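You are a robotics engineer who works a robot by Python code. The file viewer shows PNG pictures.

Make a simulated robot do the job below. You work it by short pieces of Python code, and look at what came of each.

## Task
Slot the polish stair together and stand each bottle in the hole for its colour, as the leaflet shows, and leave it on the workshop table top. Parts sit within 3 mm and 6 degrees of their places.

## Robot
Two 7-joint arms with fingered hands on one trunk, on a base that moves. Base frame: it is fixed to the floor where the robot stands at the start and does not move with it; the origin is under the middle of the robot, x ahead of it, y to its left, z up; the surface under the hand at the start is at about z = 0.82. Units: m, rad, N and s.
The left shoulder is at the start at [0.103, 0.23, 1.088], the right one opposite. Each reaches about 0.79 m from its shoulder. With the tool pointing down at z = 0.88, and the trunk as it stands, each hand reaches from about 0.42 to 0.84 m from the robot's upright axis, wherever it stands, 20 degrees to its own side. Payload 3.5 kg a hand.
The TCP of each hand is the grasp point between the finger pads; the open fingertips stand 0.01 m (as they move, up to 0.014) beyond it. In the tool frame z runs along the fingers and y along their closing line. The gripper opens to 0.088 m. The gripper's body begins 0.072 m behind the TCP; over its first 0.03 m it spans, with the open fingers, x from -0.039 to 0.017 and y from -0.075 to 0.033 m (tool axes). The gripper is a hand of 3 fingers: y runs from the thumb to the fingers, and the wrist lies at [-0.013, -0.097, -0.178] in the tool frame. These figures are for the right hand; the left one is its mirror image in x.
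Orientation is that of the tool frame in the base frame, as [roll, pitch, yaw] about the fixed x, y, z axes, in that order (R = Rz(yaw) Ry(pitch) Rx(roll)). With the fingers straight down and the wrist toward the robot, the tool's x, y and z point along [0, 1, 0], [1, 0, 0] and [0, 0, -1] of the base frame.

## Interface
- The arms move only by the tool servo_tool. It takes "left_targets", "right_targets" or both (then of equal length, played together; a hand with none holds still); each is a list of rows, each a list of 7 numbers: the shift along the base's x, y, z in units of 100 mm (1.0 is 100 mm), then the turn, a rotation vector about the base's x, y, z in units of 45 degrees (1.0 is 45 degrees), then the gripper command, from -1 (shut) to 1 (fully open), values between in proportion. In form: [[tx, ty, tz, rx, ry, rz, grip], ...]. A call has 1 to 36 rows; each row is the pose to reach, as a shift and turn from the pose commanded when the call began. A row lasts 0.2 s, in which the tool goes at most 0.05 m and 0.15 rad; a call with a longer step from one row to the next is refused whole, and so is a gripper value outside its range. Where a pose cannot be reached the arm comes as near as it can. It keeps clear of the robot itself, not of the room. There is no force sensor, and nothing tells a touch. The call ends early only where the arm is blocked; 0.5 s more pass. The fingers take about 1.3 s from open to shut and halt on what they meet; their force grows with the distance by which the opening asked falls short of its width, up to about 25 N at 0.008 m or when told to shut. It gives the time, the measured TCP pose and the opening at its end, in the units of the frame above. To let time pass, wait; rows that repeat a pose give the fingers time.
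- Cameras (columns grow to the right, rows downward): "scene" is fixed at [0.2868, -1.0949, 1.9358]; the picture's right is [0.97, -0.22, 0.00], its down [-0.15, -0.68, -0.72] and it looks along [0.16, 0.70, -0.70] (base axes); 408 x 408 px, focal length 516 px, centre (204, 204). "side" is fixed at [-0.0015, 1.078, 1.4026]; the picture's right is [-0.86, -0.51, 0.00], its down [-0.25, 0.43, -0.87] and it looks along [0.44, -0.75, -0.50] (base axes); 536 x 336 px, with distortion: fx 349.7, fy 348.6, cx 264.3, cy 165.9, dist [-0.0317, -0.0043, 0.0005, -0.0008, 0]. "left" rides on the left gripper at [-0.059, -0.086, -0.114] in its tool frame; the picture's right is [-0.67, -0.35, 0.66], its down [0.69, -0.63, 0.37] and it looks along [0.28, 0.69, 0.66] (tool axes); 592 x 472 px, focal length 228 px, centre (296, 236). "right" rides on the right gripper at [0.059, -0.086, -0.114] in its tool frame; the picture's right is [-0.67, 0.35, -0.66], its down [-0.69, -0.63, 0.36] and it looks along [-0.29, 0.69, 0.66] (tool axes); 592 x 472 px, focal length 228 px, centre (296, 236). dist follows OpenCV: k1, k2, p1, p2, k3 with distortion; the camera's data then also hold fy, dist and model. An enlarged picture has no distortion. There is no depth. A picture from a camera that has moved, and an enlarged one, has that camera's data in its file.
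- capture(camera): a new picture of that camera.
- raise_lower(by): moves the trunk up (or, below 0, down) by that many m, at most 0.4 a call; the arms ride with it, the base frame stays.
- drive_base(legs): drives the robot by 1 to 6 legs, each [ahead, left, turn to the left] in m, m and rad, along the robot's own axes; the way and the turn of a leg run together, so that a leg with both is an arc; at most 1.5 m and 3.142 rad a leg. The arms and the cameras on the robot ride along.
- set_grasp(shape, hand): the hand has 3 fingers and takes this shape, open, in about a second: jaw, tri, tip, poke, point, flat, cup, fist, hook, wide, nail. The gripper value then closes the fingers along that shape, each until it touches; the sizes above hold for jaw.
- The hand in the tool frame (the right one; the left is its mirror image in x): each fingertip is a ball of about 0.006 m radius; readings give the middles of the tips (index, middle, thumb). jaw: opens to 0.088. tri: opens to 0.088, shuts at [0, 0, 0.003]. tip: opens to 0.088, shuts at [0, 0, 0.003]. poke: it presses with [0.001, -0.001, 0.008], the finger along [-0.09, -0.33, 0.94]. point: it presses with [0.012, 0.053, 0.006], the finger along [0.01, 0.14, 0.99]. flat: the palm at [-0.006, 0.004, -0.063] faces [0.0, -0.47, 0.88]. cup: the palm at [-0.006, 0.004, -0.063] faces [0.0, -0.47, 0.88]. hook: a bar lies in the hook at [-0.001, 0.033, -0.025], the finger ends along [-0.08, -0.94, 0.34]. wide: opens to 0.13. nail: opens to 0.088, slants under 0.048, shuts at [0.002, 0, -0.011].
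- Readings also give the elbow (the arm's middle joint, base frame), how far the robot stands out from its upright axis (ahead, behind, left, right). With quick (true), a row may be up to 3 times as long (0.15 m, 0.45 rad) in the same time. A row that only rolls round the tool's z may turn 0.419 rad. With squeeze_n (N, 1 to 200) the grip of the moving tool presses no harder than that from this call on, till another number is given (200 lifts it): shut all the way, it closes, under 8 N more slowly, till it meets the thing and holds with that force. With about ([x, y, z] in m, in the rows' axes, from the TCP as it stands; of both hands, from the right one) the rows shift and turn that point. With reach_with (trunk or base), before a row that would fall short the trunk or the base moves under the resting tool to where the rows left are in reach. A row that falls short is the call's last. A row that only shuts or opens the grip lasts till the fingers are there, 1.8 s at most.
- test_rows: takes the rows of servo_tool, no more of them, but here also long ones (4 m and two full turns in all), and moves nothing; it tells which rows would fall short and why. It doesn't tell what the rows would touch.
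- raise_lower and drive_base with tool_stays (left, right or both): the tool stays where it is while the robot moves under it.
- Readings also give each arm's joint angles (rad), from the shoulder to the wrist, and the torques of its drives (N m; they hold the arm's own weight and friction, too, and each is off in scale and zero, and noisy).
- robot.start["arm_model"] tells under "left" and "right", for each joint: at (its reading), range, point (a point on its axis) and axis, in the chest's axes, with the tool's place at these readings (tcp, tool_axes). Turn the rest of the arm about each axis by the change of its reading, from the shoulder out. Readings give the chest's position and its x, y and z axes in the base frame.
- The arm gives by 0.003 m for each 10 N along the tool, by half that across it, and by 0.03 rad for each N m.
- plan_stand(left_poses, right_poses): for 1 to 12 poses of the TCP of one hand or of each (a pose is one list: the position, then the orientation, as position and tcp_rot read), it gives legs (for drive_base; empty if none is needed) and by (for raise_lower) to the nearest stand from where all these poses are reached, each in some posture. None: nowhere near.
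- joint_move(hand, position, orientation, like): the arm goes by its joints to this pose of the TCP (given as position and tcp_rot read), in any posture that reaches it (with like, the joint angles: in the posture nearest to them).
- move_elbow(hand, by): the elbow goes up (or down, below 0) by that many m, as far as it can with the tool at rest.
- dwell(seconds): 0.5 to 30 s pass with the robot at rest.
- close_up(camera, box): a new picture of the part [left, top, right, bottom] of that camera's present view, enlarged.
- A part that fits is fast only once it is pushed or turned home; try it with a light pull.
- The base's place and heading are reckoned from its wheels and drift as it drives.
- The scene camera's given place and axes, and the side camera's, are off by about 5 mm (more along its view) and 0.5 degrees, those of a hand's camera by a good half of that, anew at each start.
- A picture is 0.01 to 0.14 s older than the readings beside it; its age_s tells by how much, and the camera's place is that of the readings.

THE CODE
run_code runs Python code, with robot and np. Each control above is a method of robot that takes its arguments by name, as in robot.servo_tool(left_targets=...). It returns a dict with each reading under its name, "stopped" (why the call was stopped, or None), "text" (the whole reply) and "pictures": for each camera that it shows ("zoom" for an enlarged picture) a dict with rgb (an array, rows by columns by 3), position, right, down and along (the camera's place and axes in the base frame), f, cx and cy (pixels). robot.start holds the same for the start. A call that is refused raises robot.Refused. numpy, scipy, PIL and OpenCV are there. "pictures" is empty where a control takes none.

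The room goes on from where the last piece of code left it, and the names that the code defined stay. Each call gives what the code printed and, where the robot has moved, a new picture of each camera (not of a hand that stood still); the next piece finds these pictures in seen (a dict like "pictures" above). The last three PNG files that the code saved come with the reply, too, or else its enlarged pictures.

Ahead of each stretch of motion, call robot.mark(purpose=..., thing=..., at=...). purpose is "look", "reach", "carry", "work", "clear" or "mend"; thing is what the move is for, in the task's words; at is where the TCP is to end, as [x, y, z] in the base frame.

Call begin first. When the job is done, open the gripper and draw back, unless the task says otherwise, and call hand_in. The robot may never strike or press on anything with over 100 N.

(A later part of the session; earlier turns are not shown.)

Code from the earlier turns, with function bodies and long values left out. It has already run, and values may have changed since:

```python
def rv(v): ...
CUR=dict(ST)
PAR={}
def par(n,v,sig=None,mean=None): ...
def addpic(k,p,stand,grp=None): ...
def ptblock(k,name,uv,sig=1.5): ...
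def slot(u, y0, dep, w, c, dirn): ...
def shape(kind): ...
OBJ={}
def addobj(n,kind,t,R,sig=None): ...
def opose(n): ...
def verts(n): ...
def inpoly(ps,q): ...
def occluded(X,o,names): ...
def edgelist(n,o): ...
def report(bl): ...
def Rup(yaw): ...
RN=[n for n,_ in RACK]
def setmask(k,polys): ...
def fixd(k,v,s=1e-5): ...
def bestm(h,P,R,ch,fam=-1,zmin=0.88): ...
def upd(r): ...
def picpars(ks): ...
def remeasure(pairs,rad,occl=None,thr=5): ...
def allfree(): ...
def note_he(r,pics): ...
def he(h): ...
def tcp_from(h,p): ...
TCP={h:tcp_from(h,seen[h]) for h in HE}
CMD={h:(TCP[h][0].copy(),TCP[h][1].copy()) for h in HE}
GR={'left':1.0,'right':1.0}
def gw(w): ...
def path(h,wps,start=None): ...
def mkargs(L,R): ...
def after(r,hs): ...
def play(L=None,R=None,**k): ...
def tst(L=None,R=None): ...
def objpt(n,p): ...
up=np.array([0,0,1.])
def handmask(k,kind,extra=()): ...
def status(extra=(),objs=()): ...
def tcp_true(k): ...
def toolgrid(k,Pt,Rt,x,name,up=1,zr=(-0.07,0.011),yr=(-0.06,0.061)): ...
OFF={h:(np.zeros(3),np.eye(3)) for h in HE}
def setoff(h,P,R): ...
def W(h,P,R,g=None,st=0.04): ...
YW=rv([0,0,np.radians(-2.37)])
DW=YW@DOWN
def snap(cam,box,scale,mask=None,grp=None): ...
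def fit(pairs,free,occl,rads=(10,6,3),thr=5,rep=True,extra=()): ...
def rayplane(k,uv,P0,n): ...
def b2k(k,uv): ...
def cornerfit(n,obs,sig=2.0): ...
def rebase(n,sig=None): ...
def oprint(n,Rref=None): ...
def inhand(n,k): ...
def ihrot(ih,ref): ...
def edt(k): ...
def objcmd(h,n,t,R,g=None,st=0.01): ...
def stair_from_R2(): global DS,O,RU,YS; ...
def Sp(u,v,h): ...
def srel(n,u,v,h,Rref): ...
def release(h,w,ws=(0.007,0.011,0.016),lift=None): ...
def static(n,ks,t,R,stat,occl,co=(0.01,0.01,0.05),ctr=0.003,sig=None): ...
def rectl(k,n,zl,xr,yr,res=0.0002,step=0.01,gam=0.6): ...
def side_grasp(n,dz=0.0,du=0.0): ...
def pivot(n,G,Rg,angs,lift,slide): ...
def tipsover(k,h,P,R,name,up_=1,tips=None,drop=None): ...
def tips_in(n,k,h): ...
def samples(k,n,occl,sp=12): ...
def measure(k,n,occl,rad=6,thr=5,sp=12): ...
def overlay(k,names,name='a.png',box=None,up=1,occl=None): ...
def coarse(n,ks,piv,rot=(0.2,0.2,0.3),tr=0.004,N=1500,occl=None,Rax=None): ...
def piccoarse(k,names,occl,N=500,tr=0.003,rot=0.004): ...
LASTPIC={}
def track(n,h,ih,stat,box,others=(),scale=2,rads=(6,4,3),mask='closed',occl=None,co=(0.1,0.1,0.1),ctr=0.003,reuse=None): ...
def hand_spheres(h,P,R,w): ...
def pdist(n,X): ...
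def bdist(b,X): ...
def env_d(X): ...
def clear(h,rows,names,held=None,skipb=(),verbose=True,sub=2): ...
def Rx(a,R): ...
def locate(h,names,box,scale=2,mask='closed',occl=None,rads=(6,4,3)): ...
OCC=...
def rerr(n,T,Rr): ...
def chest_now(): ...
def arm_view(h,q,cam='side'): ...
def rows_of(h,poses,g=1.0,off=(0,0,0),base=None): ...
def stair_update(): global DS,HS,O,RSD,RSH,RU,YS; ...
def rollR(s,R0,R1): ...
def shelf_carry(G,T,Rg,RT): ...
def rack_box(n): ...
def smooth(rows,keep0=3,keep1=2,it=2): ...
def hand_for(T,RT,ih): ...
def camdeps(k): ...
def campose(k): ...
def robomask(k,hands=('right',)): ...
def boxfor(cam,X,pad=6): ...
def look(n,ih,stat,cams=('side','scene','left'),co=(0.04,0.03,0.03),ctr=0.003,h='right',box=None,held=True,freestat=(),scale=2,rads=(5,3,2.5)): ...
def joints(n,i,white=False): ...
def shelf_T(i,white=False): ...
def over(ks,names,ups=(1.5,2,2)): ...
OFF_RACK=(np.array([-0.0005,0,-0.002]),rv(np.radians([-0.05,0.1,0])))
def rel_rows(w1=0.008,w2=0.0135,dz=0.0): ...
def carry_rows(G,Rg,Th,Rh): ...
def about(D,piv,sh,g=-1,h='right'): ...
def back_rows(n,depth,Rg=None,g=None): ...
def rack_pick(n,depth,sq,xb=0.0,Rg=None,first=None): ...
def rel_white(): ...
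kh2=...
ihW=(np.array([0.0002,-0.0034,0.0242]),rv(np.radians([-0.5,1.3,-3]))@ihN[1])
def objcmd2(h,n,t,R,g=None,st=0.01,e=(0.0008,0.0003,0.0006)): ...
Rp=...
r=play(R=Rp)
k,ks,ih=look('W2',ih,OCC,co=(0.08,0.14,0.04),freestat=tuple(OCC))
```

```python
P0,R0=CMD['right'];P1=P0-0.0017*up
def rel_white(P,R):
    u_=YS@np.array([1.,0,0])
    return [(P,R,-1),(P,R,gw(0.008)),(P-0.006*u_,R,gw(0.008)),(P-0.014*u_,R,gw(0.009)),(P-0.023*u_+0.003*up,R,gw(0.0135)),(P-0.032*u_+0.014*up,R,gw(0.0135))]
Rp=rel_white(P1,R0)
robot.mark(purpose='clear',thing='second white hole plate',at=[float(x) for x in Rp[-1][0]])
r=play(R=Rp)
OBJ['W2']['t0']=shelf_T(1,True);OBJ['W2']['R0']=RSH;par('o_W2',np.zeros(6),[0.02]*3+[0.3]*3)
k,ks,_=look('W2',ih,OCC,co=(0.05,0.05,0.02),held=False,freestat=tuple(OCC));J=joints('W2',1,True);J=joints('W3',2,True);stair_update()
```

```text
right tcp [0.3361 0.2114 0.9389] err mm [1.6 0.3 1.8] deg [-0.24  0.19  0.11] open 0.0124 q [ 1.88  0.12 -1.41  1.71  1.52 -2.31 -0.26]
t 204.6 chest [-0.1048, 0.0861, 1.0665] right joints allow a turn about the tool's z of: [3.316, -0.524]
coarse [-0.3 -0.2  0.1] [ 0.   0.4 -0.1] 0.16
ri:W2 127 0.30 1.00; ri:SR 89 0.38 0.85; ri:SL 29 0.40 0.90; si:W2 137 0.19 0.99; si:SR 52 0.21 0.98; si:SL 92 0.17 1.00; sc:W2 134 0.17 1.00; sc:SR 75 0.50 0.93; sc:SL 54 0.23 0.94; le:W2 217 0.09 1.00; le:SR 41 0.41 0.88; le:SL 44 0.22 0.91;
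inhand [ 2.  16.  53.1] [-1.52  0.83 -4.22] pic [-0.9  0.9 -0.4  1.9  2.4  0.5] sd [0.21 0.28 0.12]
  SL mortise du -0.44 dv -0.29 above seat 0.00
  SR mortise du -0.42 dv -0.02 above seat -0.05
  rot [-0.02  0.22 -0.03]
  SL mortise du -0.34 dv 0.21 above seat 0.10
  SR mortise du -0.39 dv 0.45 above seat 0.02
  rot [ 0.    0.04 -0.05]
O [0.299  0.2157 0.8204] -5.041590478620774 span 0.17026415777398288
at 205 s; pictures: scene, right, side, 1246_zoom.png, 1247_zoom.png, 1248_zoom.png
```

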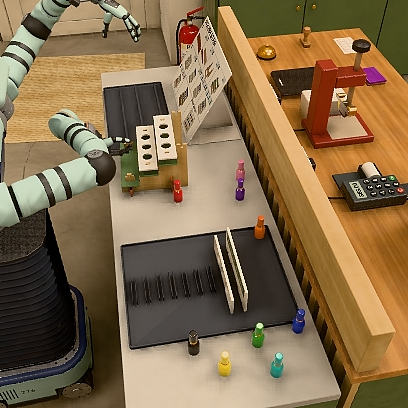

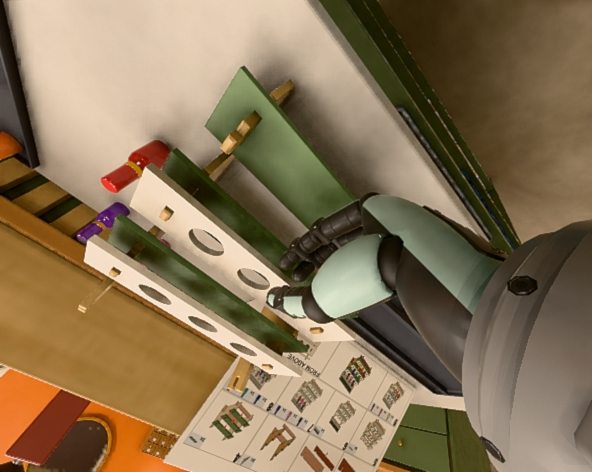

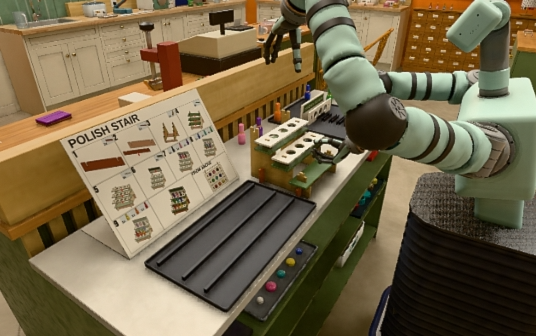

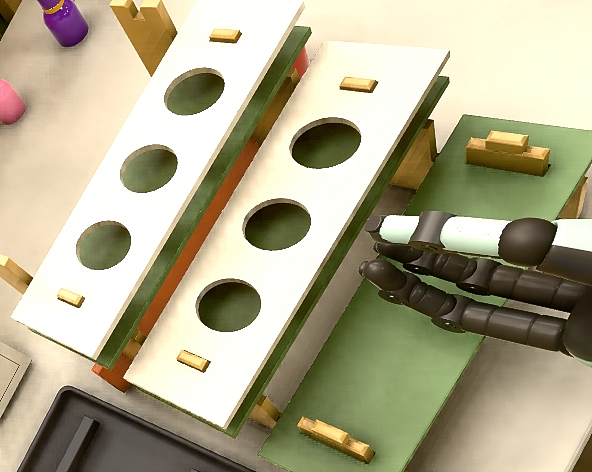

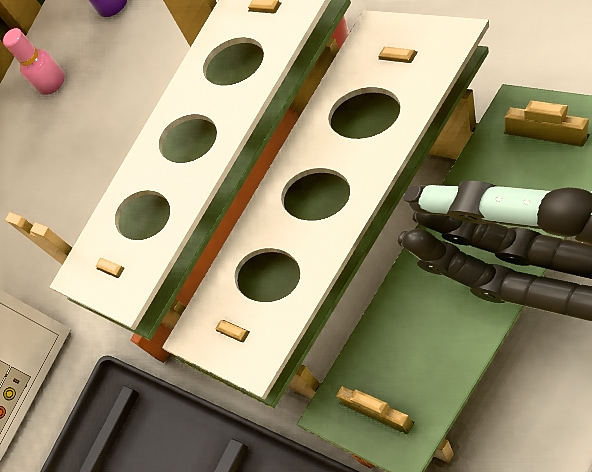

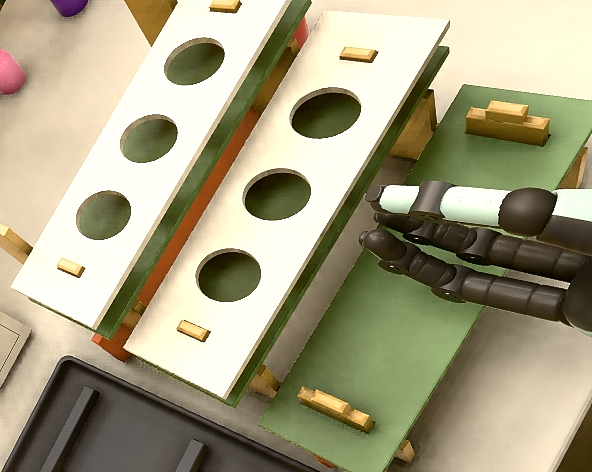

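```python
OCC.append('W2')
def hclear(P,R,w,names,h='right'):
    X,rr=hand_spheres(h,P,R,w);return {n:(round(float((pdist(n,X)-rr).min())*1000,1),int((pdist(n,X)-rr).argmin())) for n in names}
print(opose('w3'),opose('sign'))
for th in(0,10,13,16,20):
    Rg=rv(YW@np.radians([0,-th,0]))@DW
    for w,dx in((0.011,-0.001),(0.0135,-0.002)):
        C=objpt('w3',[0,0.028-0.0065,0]);G=C-Rg@np.array([0,0,0.003])+YW@np.array([dx,0,0])
        print(th,w,dx,hclear(G,Rg,w,['w3','sign']),hclear(G+0.006*up,Rg,w,['w3','sign']))
overlay(kh2,['w3','sign'],'a.png')
```

```text
(array([ 0.5173, -0.2769,  0.8532]), array([[ 0.0424, -0.0006,  0.9991],
       [ 0.9991, -0.0002, -0.0424],
       [ 0.0003,  1.    ,  0.0005]])) (array([ 0.5513, -0.2783,  0.8254]), array([[ 0.0423,  0.0002,  0.9991],
       [ 0.9991,  0.0006, -0.0423],
       [-0.0006,  1.    , -0.0002]]))
0 0.011 -0.001 {'w3': (0.5, 0), 'sign': (-5.6, 19)} {'w3': (0.5, 0), 'sign': (-2.4, 18)}
0 0.0135 -0.002 {'w3': (0.7, 0), 'sign': (-5.3, 19)} {'w3': (0.7, 0), 'sign': (-2.2, 18)}
10 0.011 -0.001 {'w3': (0.3, 0), 'sign': (1.9, 19)} {'w3': (0.5, 0), 'sign': (3.3, 18)}
10 0.0135 -0.002 {'w3': (0.6, 0), 'sign': (2.3, 19)} {'w3': (0.7, 0), 'sign': (3.6, 18)}
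13 0.011 -0.001 {'w3': (0.2, 0), 'sign': (3.8, 18)} {'w3': (0.5, 0), 'sign': (5.2, 18)}
13 0.0135 -0.002 {'w3': (0.4, 0), 'sign': (4.1, 18)} {'w3': (0.8, 0), 'sign': (5.5, 18)}
16 0.011 -0.001 {'w3': (0.1, 0), 'sign': (5.5, 18)} {'w3': (0.5, 0), 'sign': (6.9, 17)}
16 0.0135 -0.002 {'w3': (0.3, 0), 'sign': (5.7, 18)} {'w3': (0.9, 0), 'sign': (7.0, 17)}
20 0.011 -0.001 {'w3': (-0.2, 0), 'sign': (7.8, 18)} {'w3': (0.6, 0), 'sign': (8.6, 17)}
20 0.0135 -0.002 {'w3': (-0.0, 0), 'sign': (8.1, 18)} {'w3': (1.0, 0), 'sign': (8.7, 17)}
at 205 s; pictures: a.png
```

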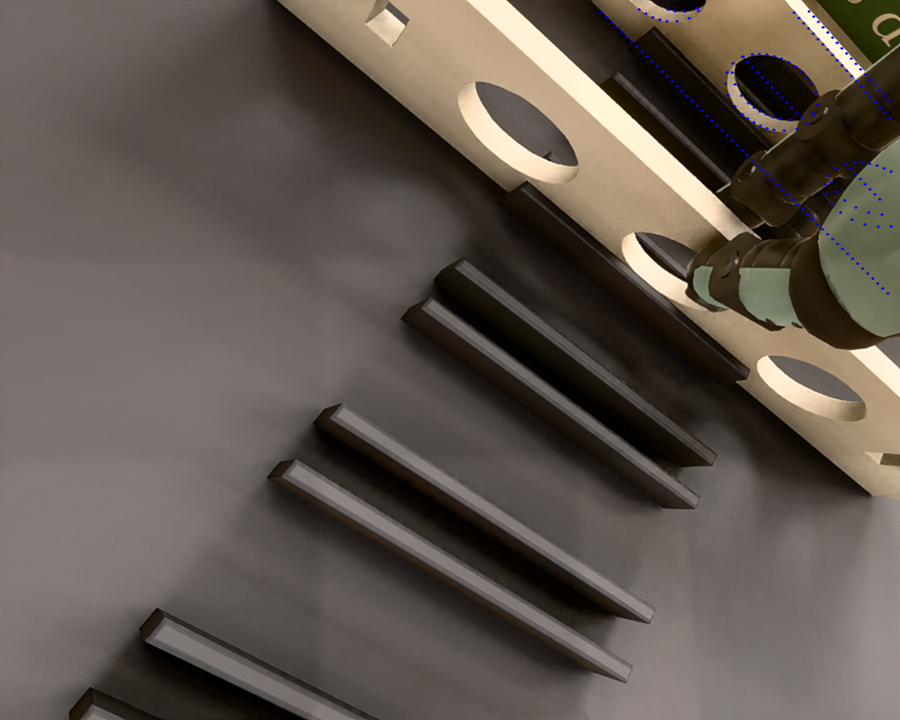

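```python
Rg3=rv(YW@np.radians([0,-14,0]))@DW
G,Rp=back_rows('w3',0.0068,Rg=Rg3,g=gw(0.0135));print(G,len(Rp));s=tst(R=Rp);print(s);o=clear('right',Rp,OCC+RN)
if 'every row' in s and o[0][0]>5:
    robot.mark(purpose='reach',thing='third white hole plate',at=[float(x) for x in G])
    r=play(R=Rp)
    k,P,R,bl=locate('right',RN,rack_box('w3'),2);print('pre',((P-G)*1000).round(1));overlay(k,RN,'a.png')
```

```text
[ 0.5166 -0.2768  0.8773] 29
every row is in reach
clear [(np.float64(9.3), 'sign', 'hand', 'row29', 's14'), (np.float64(11.1), 'w3', 'hand', 'row29', 's24'), (np.float64(17.1), 'W2', 'hand', 'row1', 's0')]
right tcp [ 0.5168 -0.2768  0.9022] err mm [ 0.7 -0.   0.9] deg [-0.25  0.06 -0.21] open 0.0124 q [ 1.09  1.32 -0.74  1.64  1.2  -1.08  1.05]
t 211.3 chest [-0.1045, 0.0839, 1.0669] right joints allow a turn about the tool's z of: [1.571, -1.745]
('ri248', 'w3') 185 / 197 med 0.11 inl 0.99 | ('ri248', 'sign') 58 / 64 med 0.30 inl 1.00 | 
ri248 true tcp [ 0.5157 -0.2771  0.9019] pic [-1.  -0.2 -0.3 -1.   1.2  0.4]
off right [ 0.4  0.3 -0.6] [-0.12  0.35 -0.11]
pre [-0.9 -0.3 24.6]
at 211 s; pictures: scene, right, side, a.png
```

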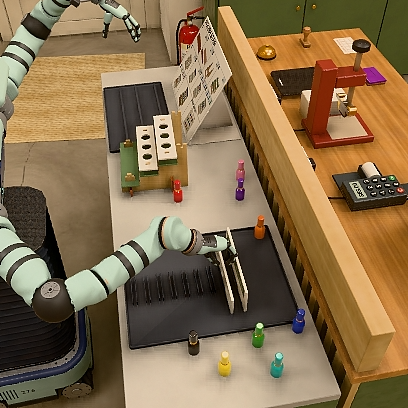

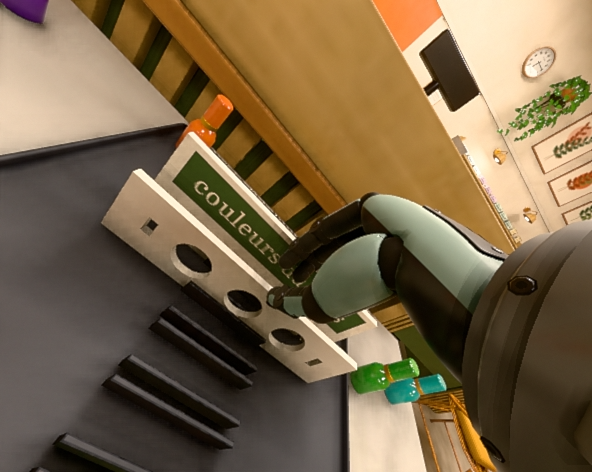

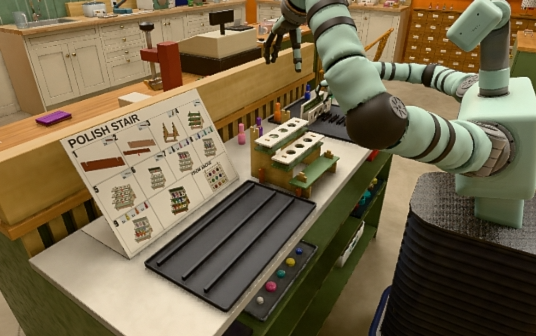

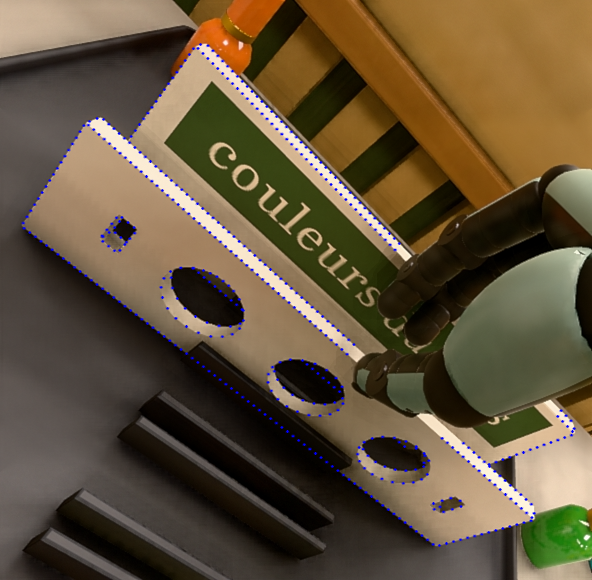

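```python
G,r=rack_pick('w3',0.0068,9,Rg=Rg3)
kk=snap('right',rack_box('w3'),2,'closed');PAR['pic_'+kk]=PAR['pic_'+LASTPIC['right']].copy();overlay(kk,RN,'a.png',up=1.5)
ksc=snap('scene',[200,215,260,320],6,None);overlay(ksc,RN,'b.png',up=1.5)
```

```text
('ri249', 'w3') 185 / 197 med 0.12 inl 0.99 | ('ri249', 'sign') 58 / 64 med 0.39 inl 1.00 | 
ri249 true tcp [ 0.5157 -0.2771  0.9019] pic [-1.  -0.2 -0.3 -0.9  1.2  0.4]
off right [ 0.4  0.3 -0.6] [-0.12  0.35 -0.11]
pre [-0.9 -0.3 24.6]
right tcp [ 0.5172 -0.2751  0.8778] err mm [0.4 1.6 1.1] deg [ 0.07  0.02 -0.29] open 0.0124 q [ 1.05  1.29 -0.74  1.62  1.14 -1.03  1.06]
t 212.6 chest [-0.1044, 0.0839, 1.0669] right joints allow a turn about the tool's z of: [1.571, -1.745]
('ri250', 'w3') 165 / 179 med 0.16 inl 0.98 | ('ri250', 'sign') 49 / 56 med 0.26 inl 1.00 | 
ri250 true tcp [ 0.5167 -0.2756  0.8778] pic [-0.3 -0.3  0.2 -1.5  1.9 -0.5]
off right [ 0.2 -1.2 -1.2] [-0.13  0.09 -0.3 ]
at [0.1 1.2 0.5]
tips in part frame [array([ 6.3, 23.4, 13.4]), array([-7.3, 24.2, 11.6]), array([  1.2,  18.2, -13.9])]
right tcp [ 0.5158 -0.2762  0.8766] err mm [-1.   1.3  0.2] deg [-0.15  0.37  0.06] open 0.0 q [ 1.05  1.29 -0.74  1.62  1.14 -1.02  1.04]
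t 213.7 chest [-0.1046, 0.084, 1.0669] right joints allow a turn about the tool's z of: [1.571, -1.745]
[[0.0047, 0.006, 0.0037], [-0.0089, 0.0052, 0.0039], [0.0, -0.0089, 0.0027]]
at 214 s; pictures: scene, right, side, a.png, b.png
```

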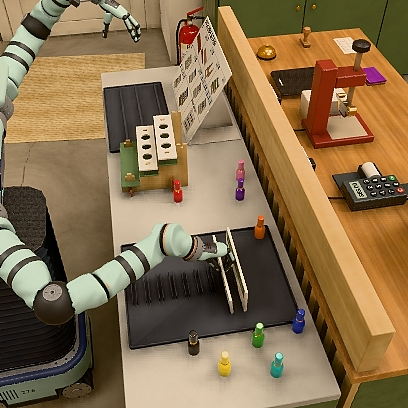

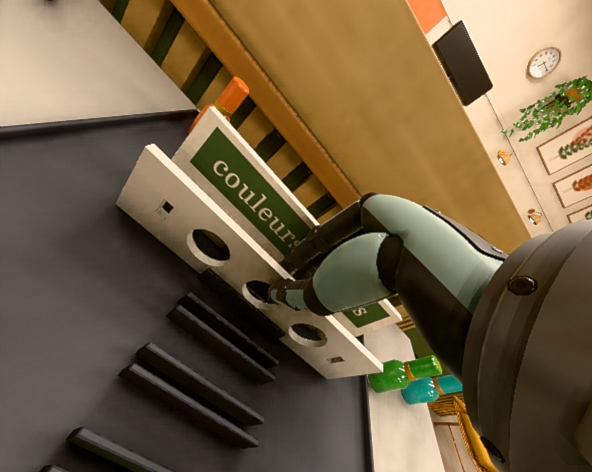

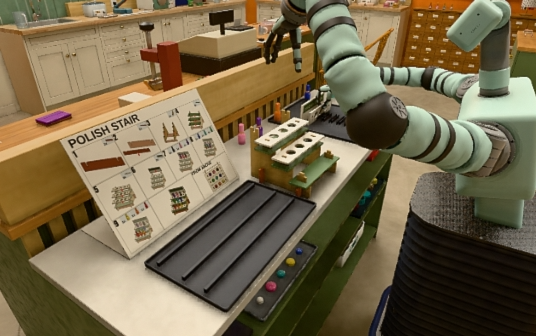

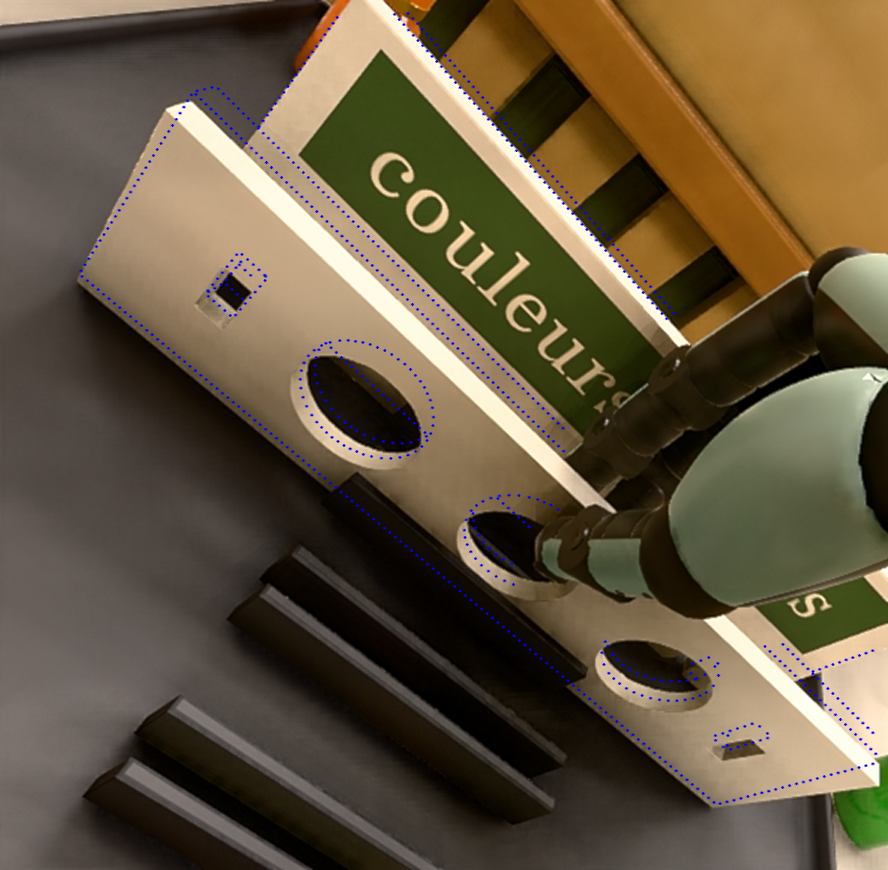

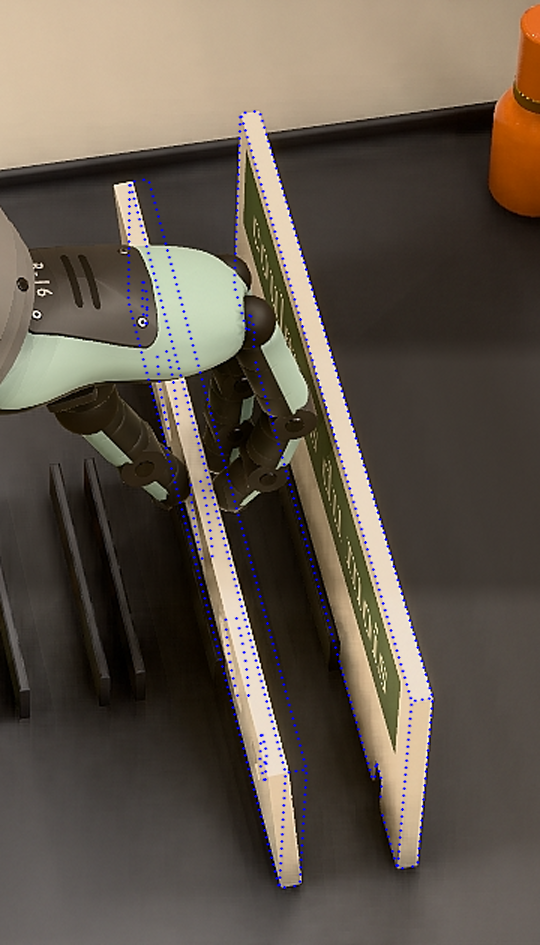

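```python
RN.remove('w3');P0=CMD['right'][0].copy();OFF['right']=OFF_RACK;G0=P0-OFF_RACK[0]
Th,Rh=hand_for(shelf_T(0,True)+YS@np.array([-0.012,0,0.030]),RSH,ihW)
tl=lambda th: rv(YW@np.radians([0,-th,0]))@DW
lift=path('right',[W('right',G0+0.008*up,tl(11),-1,0.009),W('right',G0+0.016*up,tl(8),-1,0.009),W('right',G0+0.027*up,tl(5),-1,0.012),W('right',G0+0.048*up+[-0.002,0,0],tl(2),-1,0.025)])
G=G0
pts=[(G+0.078*up+[-0.008,0.002,0],0,0.035),(G+0.125*up+[0.3*(0.36-G[0]),0.025,0],0.08,0.04),(np.array([0.5*G[0]+0.18,-0.17,1.055]),0.30,0.043),(np.array([0.2*G[0]+0.285,-0.06,1.085]),0.53,0.043),(np.array([min(0.35,Th[0]+0.03),0.06,1.08]),0.77,0.043),(np.array([Th[0]+0.002,0.165,1.035]),0.95,0.04),(np.array([Th[0]-0.004,Th[1]-0.006,0.975]),1.0,0.04),(Th+0.018*up,1.0,0.045),(Th,1.0,0.02)]
old=CMD['right'];g_=GR['right']
Rp=lift+path('right',[W('right',p,rollR(s,DW,Rh),-1,st) for p,s,st in pts],start=lift[-1][:2]);Rp=smooth(Rp,5,2)
print(len(Rp),Th);s=tst(R=Rp);print(s);o=clear('right',Rp,OCC+RN,held=('white',ihW,0.002))
```

```text
33 [0.2928 0.216  0.9139]
every row is in reach
clear [(np.float64(4.6), 'table', 'load', 'row1', 's0'), (np.float64(5.1), 'sign', 'hand', 'row1', 's18'), (np.float64(12.3), 'sign', 'load', 'row1', 's0'), (np.float64(12.6), 'W2', 'load', 'row33', 's0'), (np.float64(19.1), 'G2', 'load', 'row33', 's0'), (np.float64(21.7), 'SR', 'load', 'row33', 's19'), (np.float64(21.8), 'SL', 'load', 'row33', 's2'), (np.float64(27.1), 'G1', 'hand', 'row33', 's3')]
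at 214 s; pictures: scene, side
```

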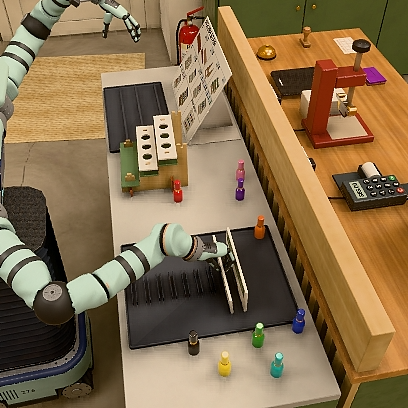

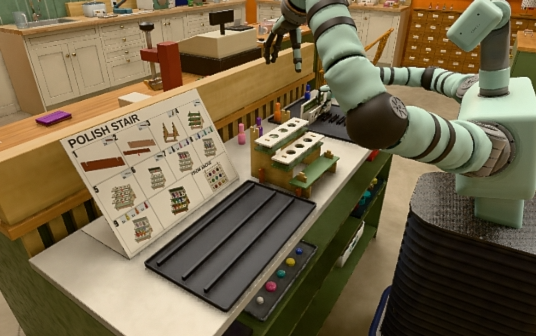

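```python
robot.mark(purpose='carry',thing='third white hole plate',at=[float(x) for x in hand_for(shelf_T(0,True),RSH,ihW)[0]])
r=play(R=Rp);print(r['right_fingertips'])
addobj('W1','white',shelf_T(0,True),RSH);OBJ['W1']['Rref']=RSH;LASTPIC.pop('right',None)
k,ks,ih=look('W1',ihW,OCC,co=(0.12,0.16,0.1),ctr=0.004);joints('W1',0,True)
over([k]+ks,['W1']+OCC)
```

```text
right tcp [0.2945 0.2174 0.9137] err mm [2.2 1.4 1.9] deg [0.14 0.03 0.08] open 0.0 q [ 1.96  0.05 -1.52  1.76  1.63 -2.31 -0.1 ]
t 221.3 chest [-0.1049, 0.0868, 1.0686] right joints allow a turn about the tool's z of: [3.491, -0.175]
[[0.0054, 0.0054, 0.0044], [-0.0094, 0.0063, 0.0026], [-0.0005, -0.0078, 0.003]]
coarse [ 0.1  0.2 -0.7] [ 1.9 -1.5  1.5] 0.23
ri:W1 169 0.31 1.00; ri:SR 50 0.26 0.94; ri:SL 38 0.22 0.92; si:W1 137 0.18 0.99; si:SR 38 0.19 0.89; si:SL 96 0.21 0.98; sc:W1 161 0.25 1.00; sc:SR 73 0.51 0.95; sc:SL 55 0.30 0.96; le:W1 230 0.21 0.93; le:SR 33 0.46 0.85; le:SL 37 0.38 0.86;
inhand [-0.5 -2.9 24.1] [ 0.89 -0.47 -1.04] pic [-1.7  1.2 -0.4  0.1  2.7 -0. ] sd [0.05 0.06 0.05]
  SL mortise du -15.17 dv 3.09 above seat 31.73
  SR mortise du -10.01 dv 3.63 above seat 25.43
  rot [ 2.1  -1.17  1.71]
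at 221 s; pictures: scene, right, side, a.png, b.png, c.png
```

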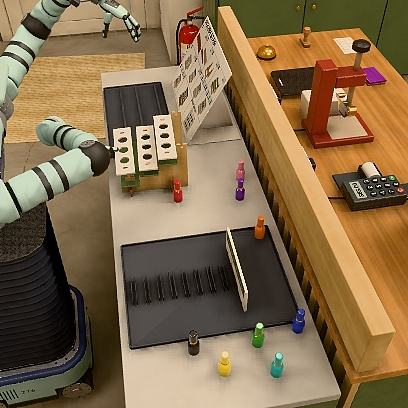

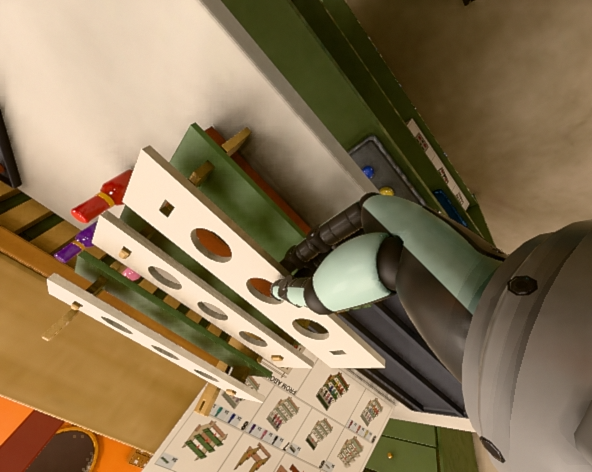

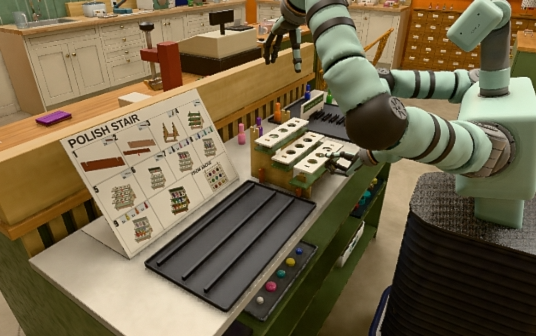

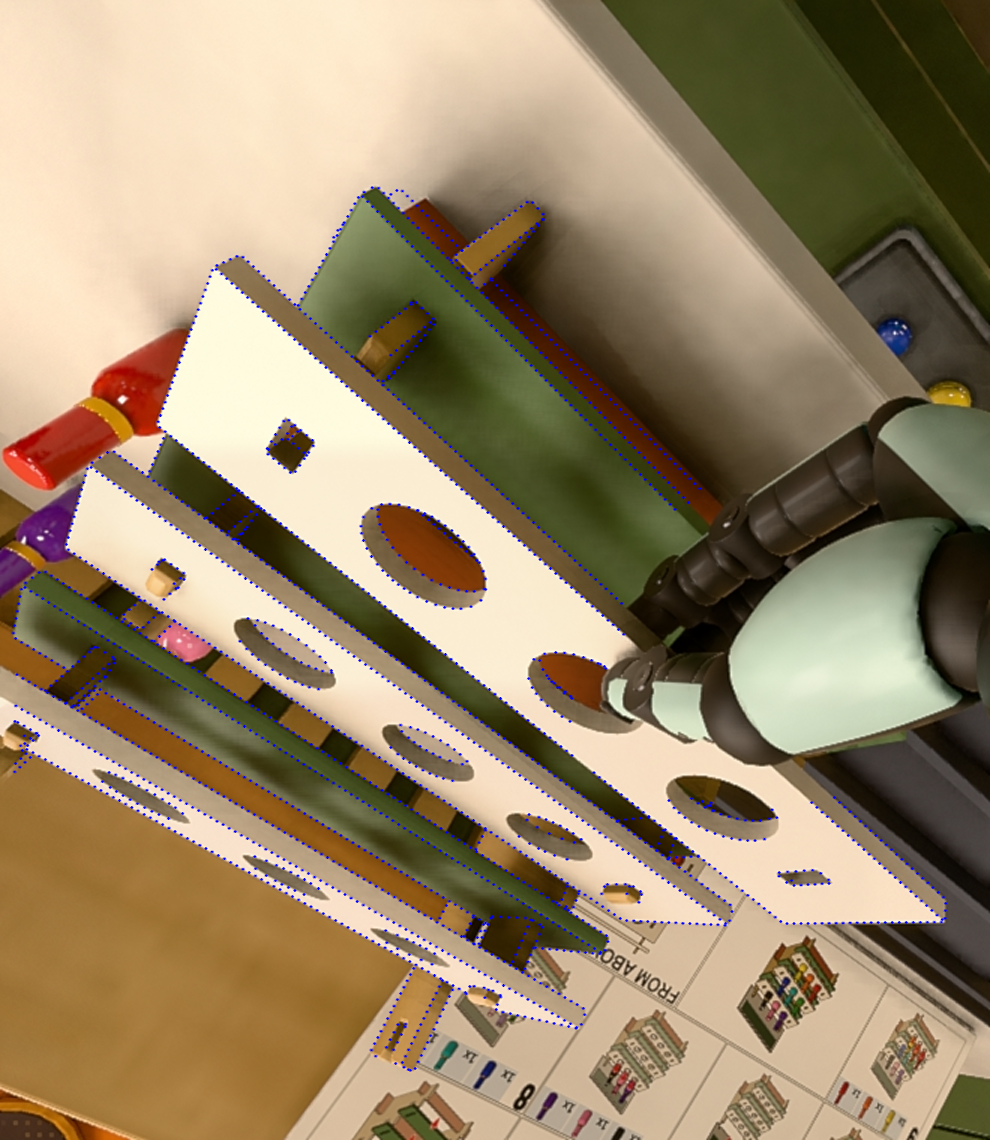

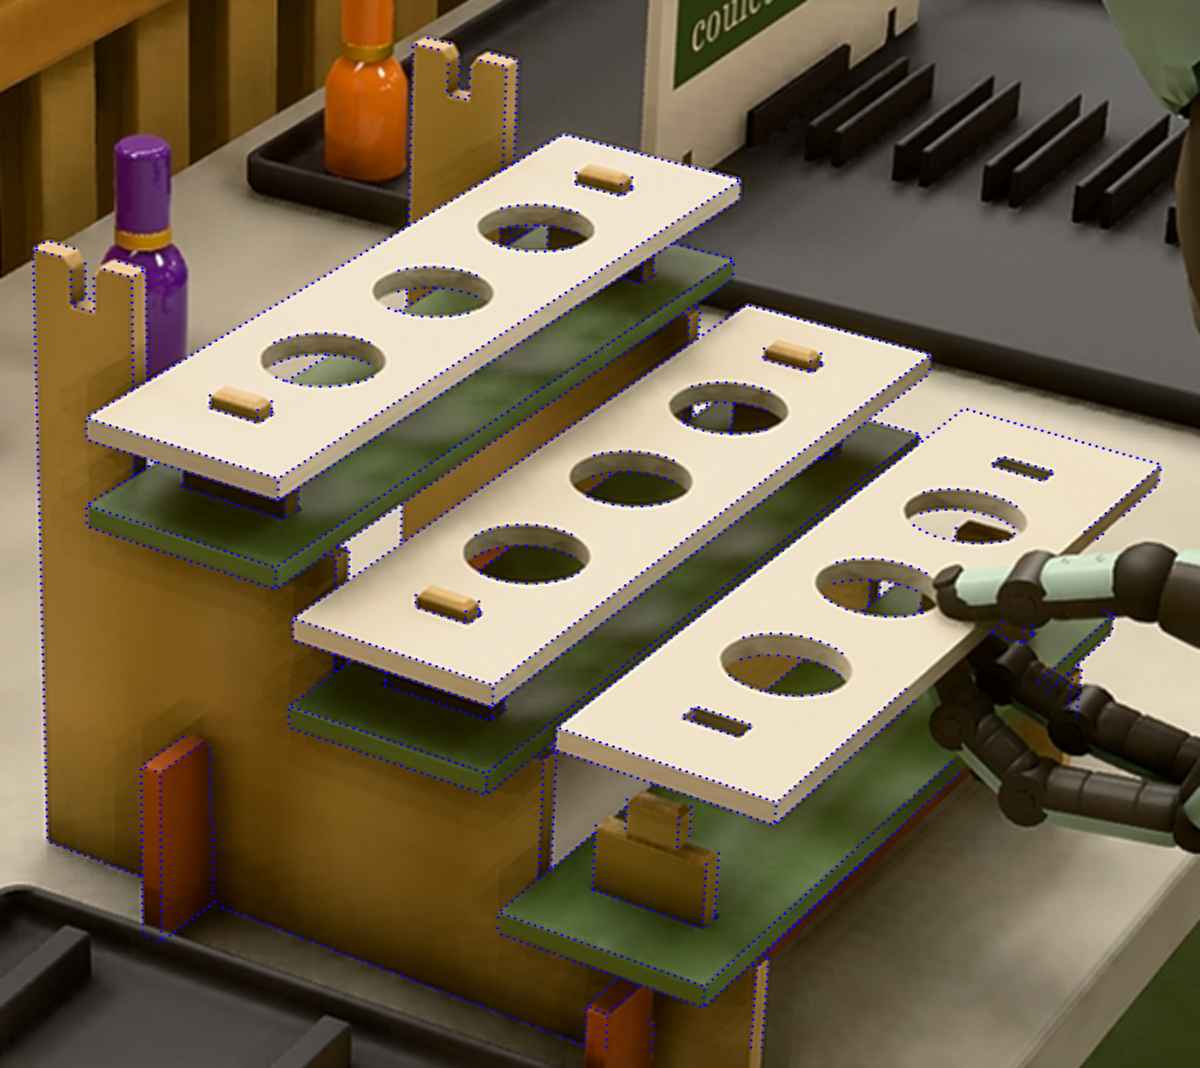

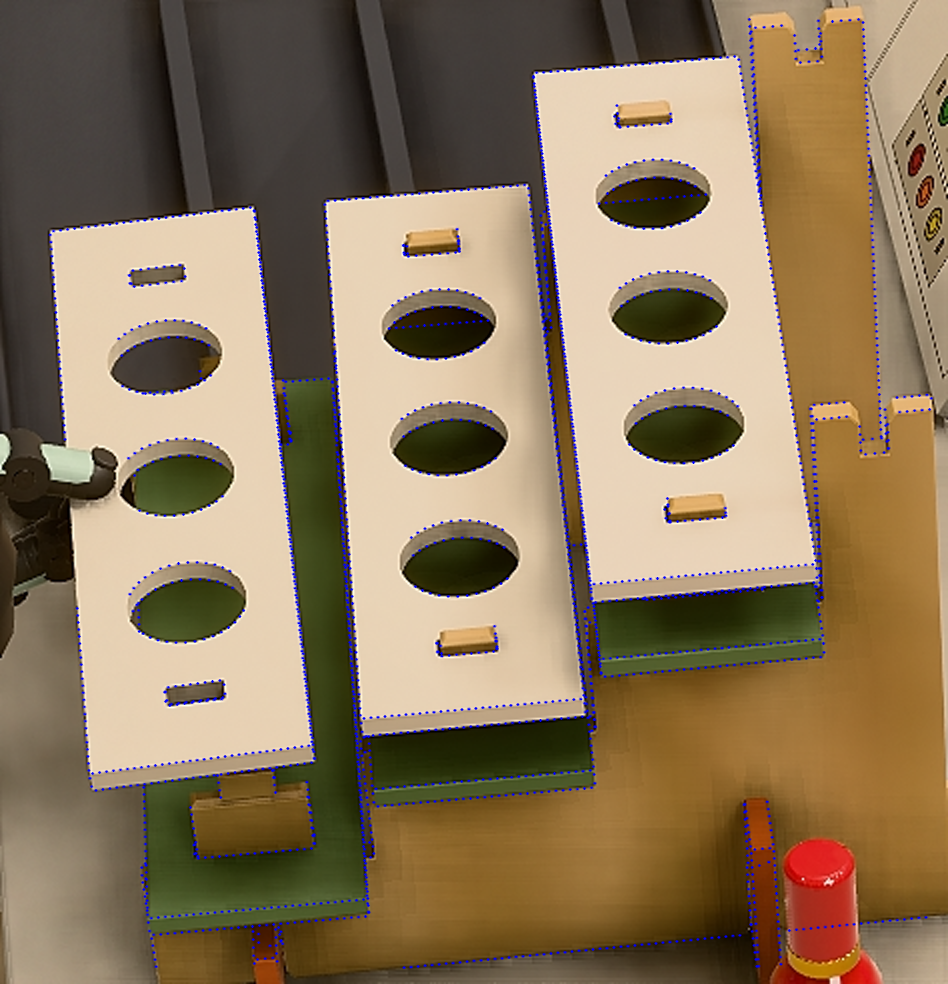

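```python
Rp=path('right',[objcmd2('right','W1',shelf_T(0,True)+YS@np.array([-0.003,0,0.019]),RSH,-1,0.007),objcmd2('right','W1',shelf_T(0,True)+YS@np.array([0.0003,0,0.0135]),RSH,-1,0.003)])
r=play(R=Rp)
k,ks,ih=look('W1',ih,OCC);J=joints('W1',0,True)
```

```text
right tcp [0.3066 0.2135 0.8998] err mm [0.5 0.3 1.2] deg [-0.06  0.16 -0.1 ] open 0.0 q [ 1.93  0.04 -1.53  1.69  1.63 -2.29 -0.15]
t 222.6 chest [-0.1047, 0.0868, 1.0686] right joints allow a turn about the tool's z of: [3.491, -0.175]
coarse [ 0.3  0.3 -0.2] [-1.1 -1.2 -1.9] 0.22
ri:W1 169 0.28 0.99; ri:SR 52 0.35 0.94; ri:SL 44 0.25 0.98; si:W1 145 0.21 0.99; si:SR 41 0.17 0.98; si:SL 86 0.18 0.98; sc:W1 145 0.25 0.95; sc:SR 70 0.54 0.94; sc:SL 49 0.24 0.94; le:W1 226 0.20 0.97; le:SR 30 0.51 0.87; le:SL 34 0.27 0.91;
inhand [-0.2 -3.1 24.2] [ 1.73  1.37 -2.14] pic [-1.2  1.1  0.3 -1.2  3.4 -0.3] sd [0.05 0.06 0.05]
  SL mortise du 3.43 dv -0.86 above seat 12.77
  SR mortise du -2.57 dv -0.37 above seat 16.77
  rot [-1.41 -0.67 -2.01]
at 223 s; pictures: scene, right, side, 1305_zoom.png, 1306_zoom.png, 1307_zoom.png
```

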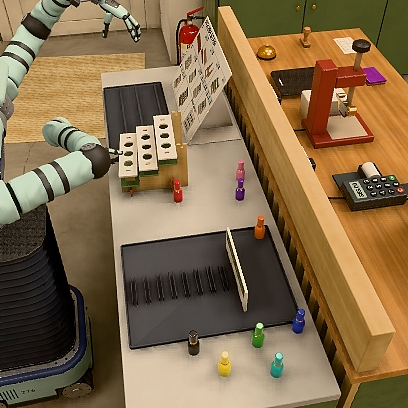

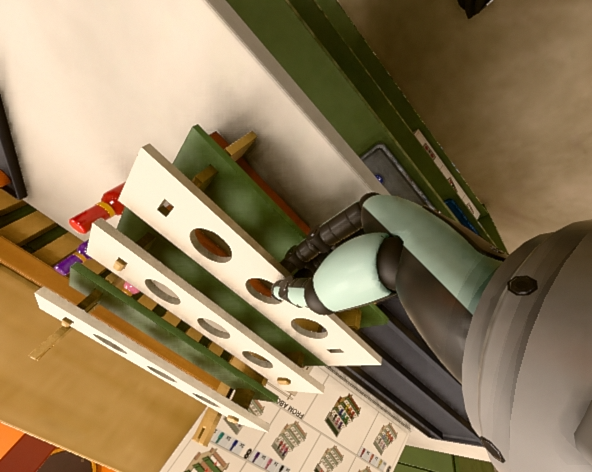

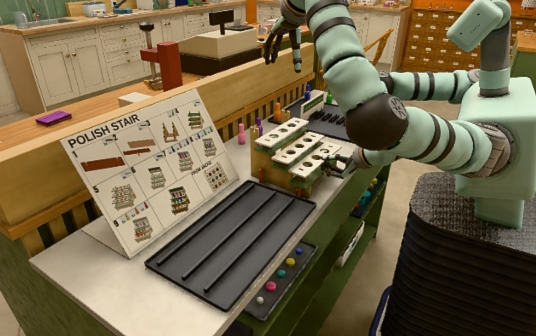

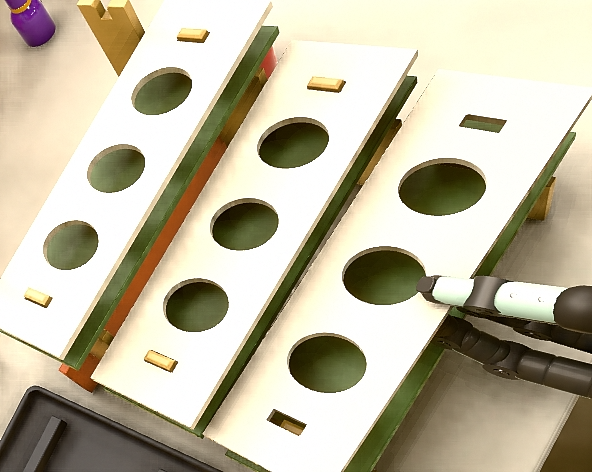

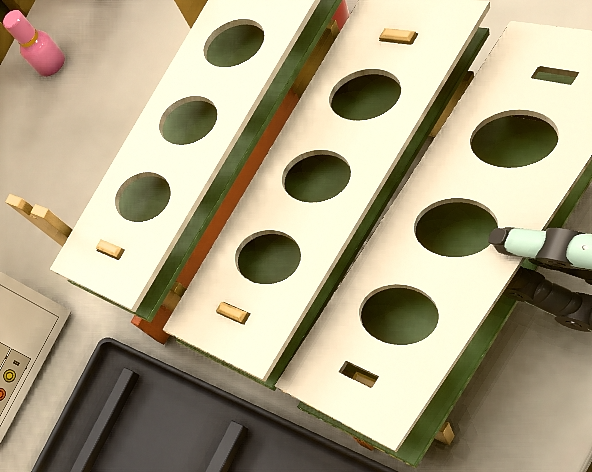

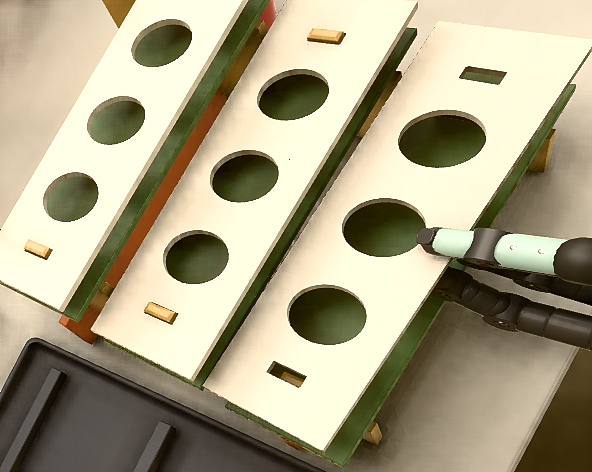

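```python
print(CUR['right_fingertips'])
Rp=path('right',[objcmd('right','W1',shelf_T(0,True)+YS@np.array([0.0,0,0.014]),RSH,-1,0.002)])
r=play(R=Rp);print(len(Rp),r['right_fingertips'])
k,ks,ih=look('W1',ih,OCC,co=(0.05,0.05,0.05),freestat=tuple(OCC));J=joints('W1',0,True);stair_update()
```

```text
[[0.0045, 0.0061, 0.0041], [-0.01, 0.0075, 0.0032], [-0.0011, -0.0072, 0.0036]]
right tcp [0.307  0.215  0.8999] err mm [1.3 1.9 1.9] deg [-0.19  0.02 -0.22] open 0.0 q [ 1.91  0.07 -1.52  1.73  1.58 -2.26 -0.18]
t 223.4 chest [-0.1048, 0.0867, 1.0686] right joints allow a turn about the tool's z of: [3.316, -0.349]
2 [[0.0053, 0.006, 0.0041], [-0.01, 0.0075, 0.0032], [-0.0011, -0.0072, 0.0036]]
coarse [ 0.  -0.   0.1] [ 0.   0.1 -0.2] 0.18
ri:W1 169 0.27 0.99; ri:SR 50 0.31 0.88; ri:SL 44 0.23 0.98; si:W1 141 0.18 0.99; si:SR 44 0.15 0.98; si:SL 86 0.18 0.99; sc:W1 159 0.25 1.00; sc:SR 69 0.47 0.94; sc:SL 50 0.27 0.94; le:W1 227 0.18 0.97; le:SR 33 0.54 0.91; le:SL 35 0.27 0.89;
inhand [-0.1 -3.1 24.1] [ 1.7   1.66 -2.19] pic [-1.5 -0.6 -1.5 -0.1  2.9 -0.6] sd [0.21 0.27 0.12]
  SL mortise du 1.20 dv -0.36 above seat 12.91
  SR mortise du -0.12 dv 0.07 above seat 13.16
  rot [-0.11 -0.13 -0.43]
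O [0.299  0.2158 0.8203] -5.026905689700429 span 0.17032891936094108
at 223 s; pictures: scene, right, side, 1324_zoom.png, 1325_zoom.png, 1326_zoom.png
```

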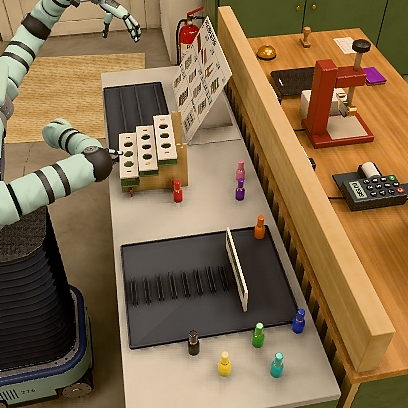

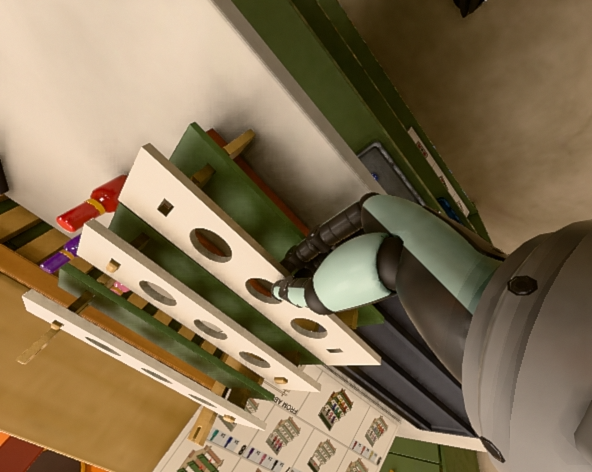

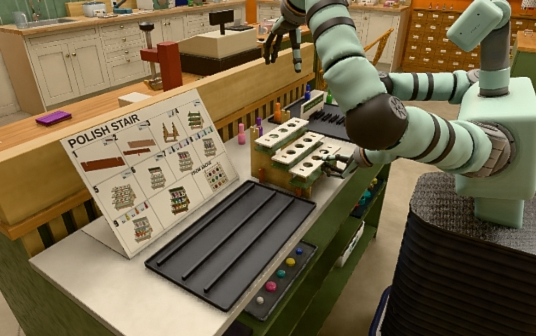

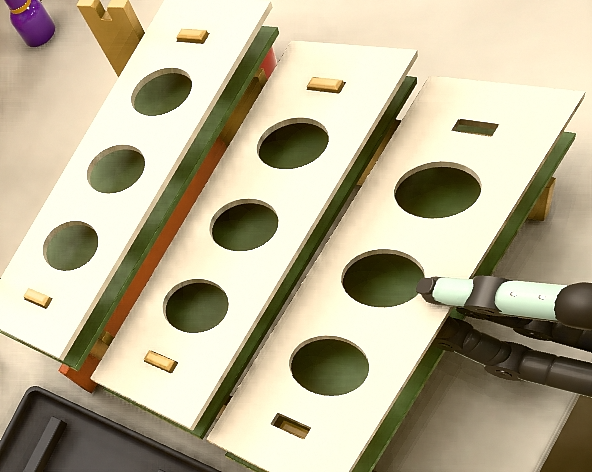

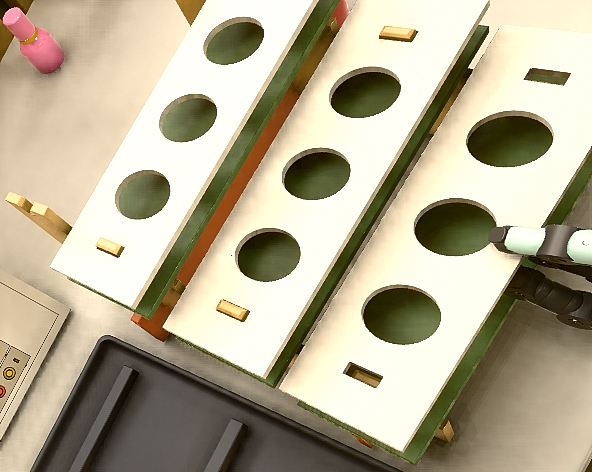

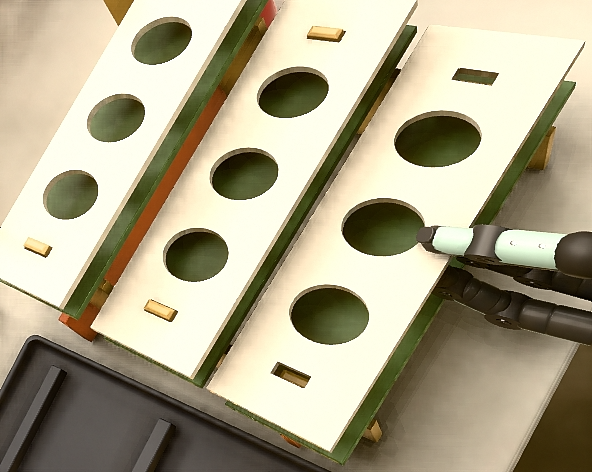

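```python
Rp=path('right',[objcmd('right','W1',shelf_T(0,True)+YS@np.array([0.0005,0,0.012]),RSH,-1,0.004),objcmd('right','W1',shelf_T(0,True)+YS@np.array([0.0006,0,0.0052]),RSH,-1,0.003)])
r=play(R=Rp)
k,ks,ih=look('W1',ih,OCC,co=(0.08,0.14,0.05),freestat=tuple(OCC));J=joints('W1',0,True);print(r['right_fingertips'])
```

```text
right tcp [0.3062 0.2133 0.8914] err mm [0.4 0.2 1.2] deg [-0.12 -0.13  0.22] open 0.0 q [ 1.89  0.07 -1.53  1.74  1.54 -2.24 -0.19]
t 224.5 chest [-0.105, 0.0869, 1.0686] right joints allow a turn about the tool's z of: [3.316, -0.349]
coarse [ 0.   0.  -0.2] [-0.5 -1.5 -0.6] 0.23
ri:W1 167 0.29 0.98; ri:SR 40 0.27 0.90; ri:SL 43 0.18 1.00; si:W1 141 0.22 0.98; si:SR 43 0.16 0.95; si:SL 82 0.17 0.95; sc:W1 157 0.28 1.00; sc:SR 67 0.42 0.99; sc:SL 52 0.28 0.90; le:W1 221 0.20 0.87; le:SR 32 0.44 0.94; le:SL 36 0.28 0.89;
inhand [-0.1 -3.6 23.9] [ 2.96  2.04 -2.53] pic [-1.   0.1  0.  -0.   2.7 -0.7] sd [0.21 0.27 0.12]
  SL mortise du 0.15 dv -0.65 above seat 6.33
  SR mortise du 0.27 dv -0.14 above seat 6.95
  rot [-0.22 -1.42  0.04]
[[0.0053, 0.006, 0.0041], [-0.01, 0.0075, 0.0032], [-0.0011, -0.0072, 0.0036]]
at 225 s; pictures: scene, right, side, 1343_zoom.png, 1344_zoom.png, 1345_zoom.png
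```

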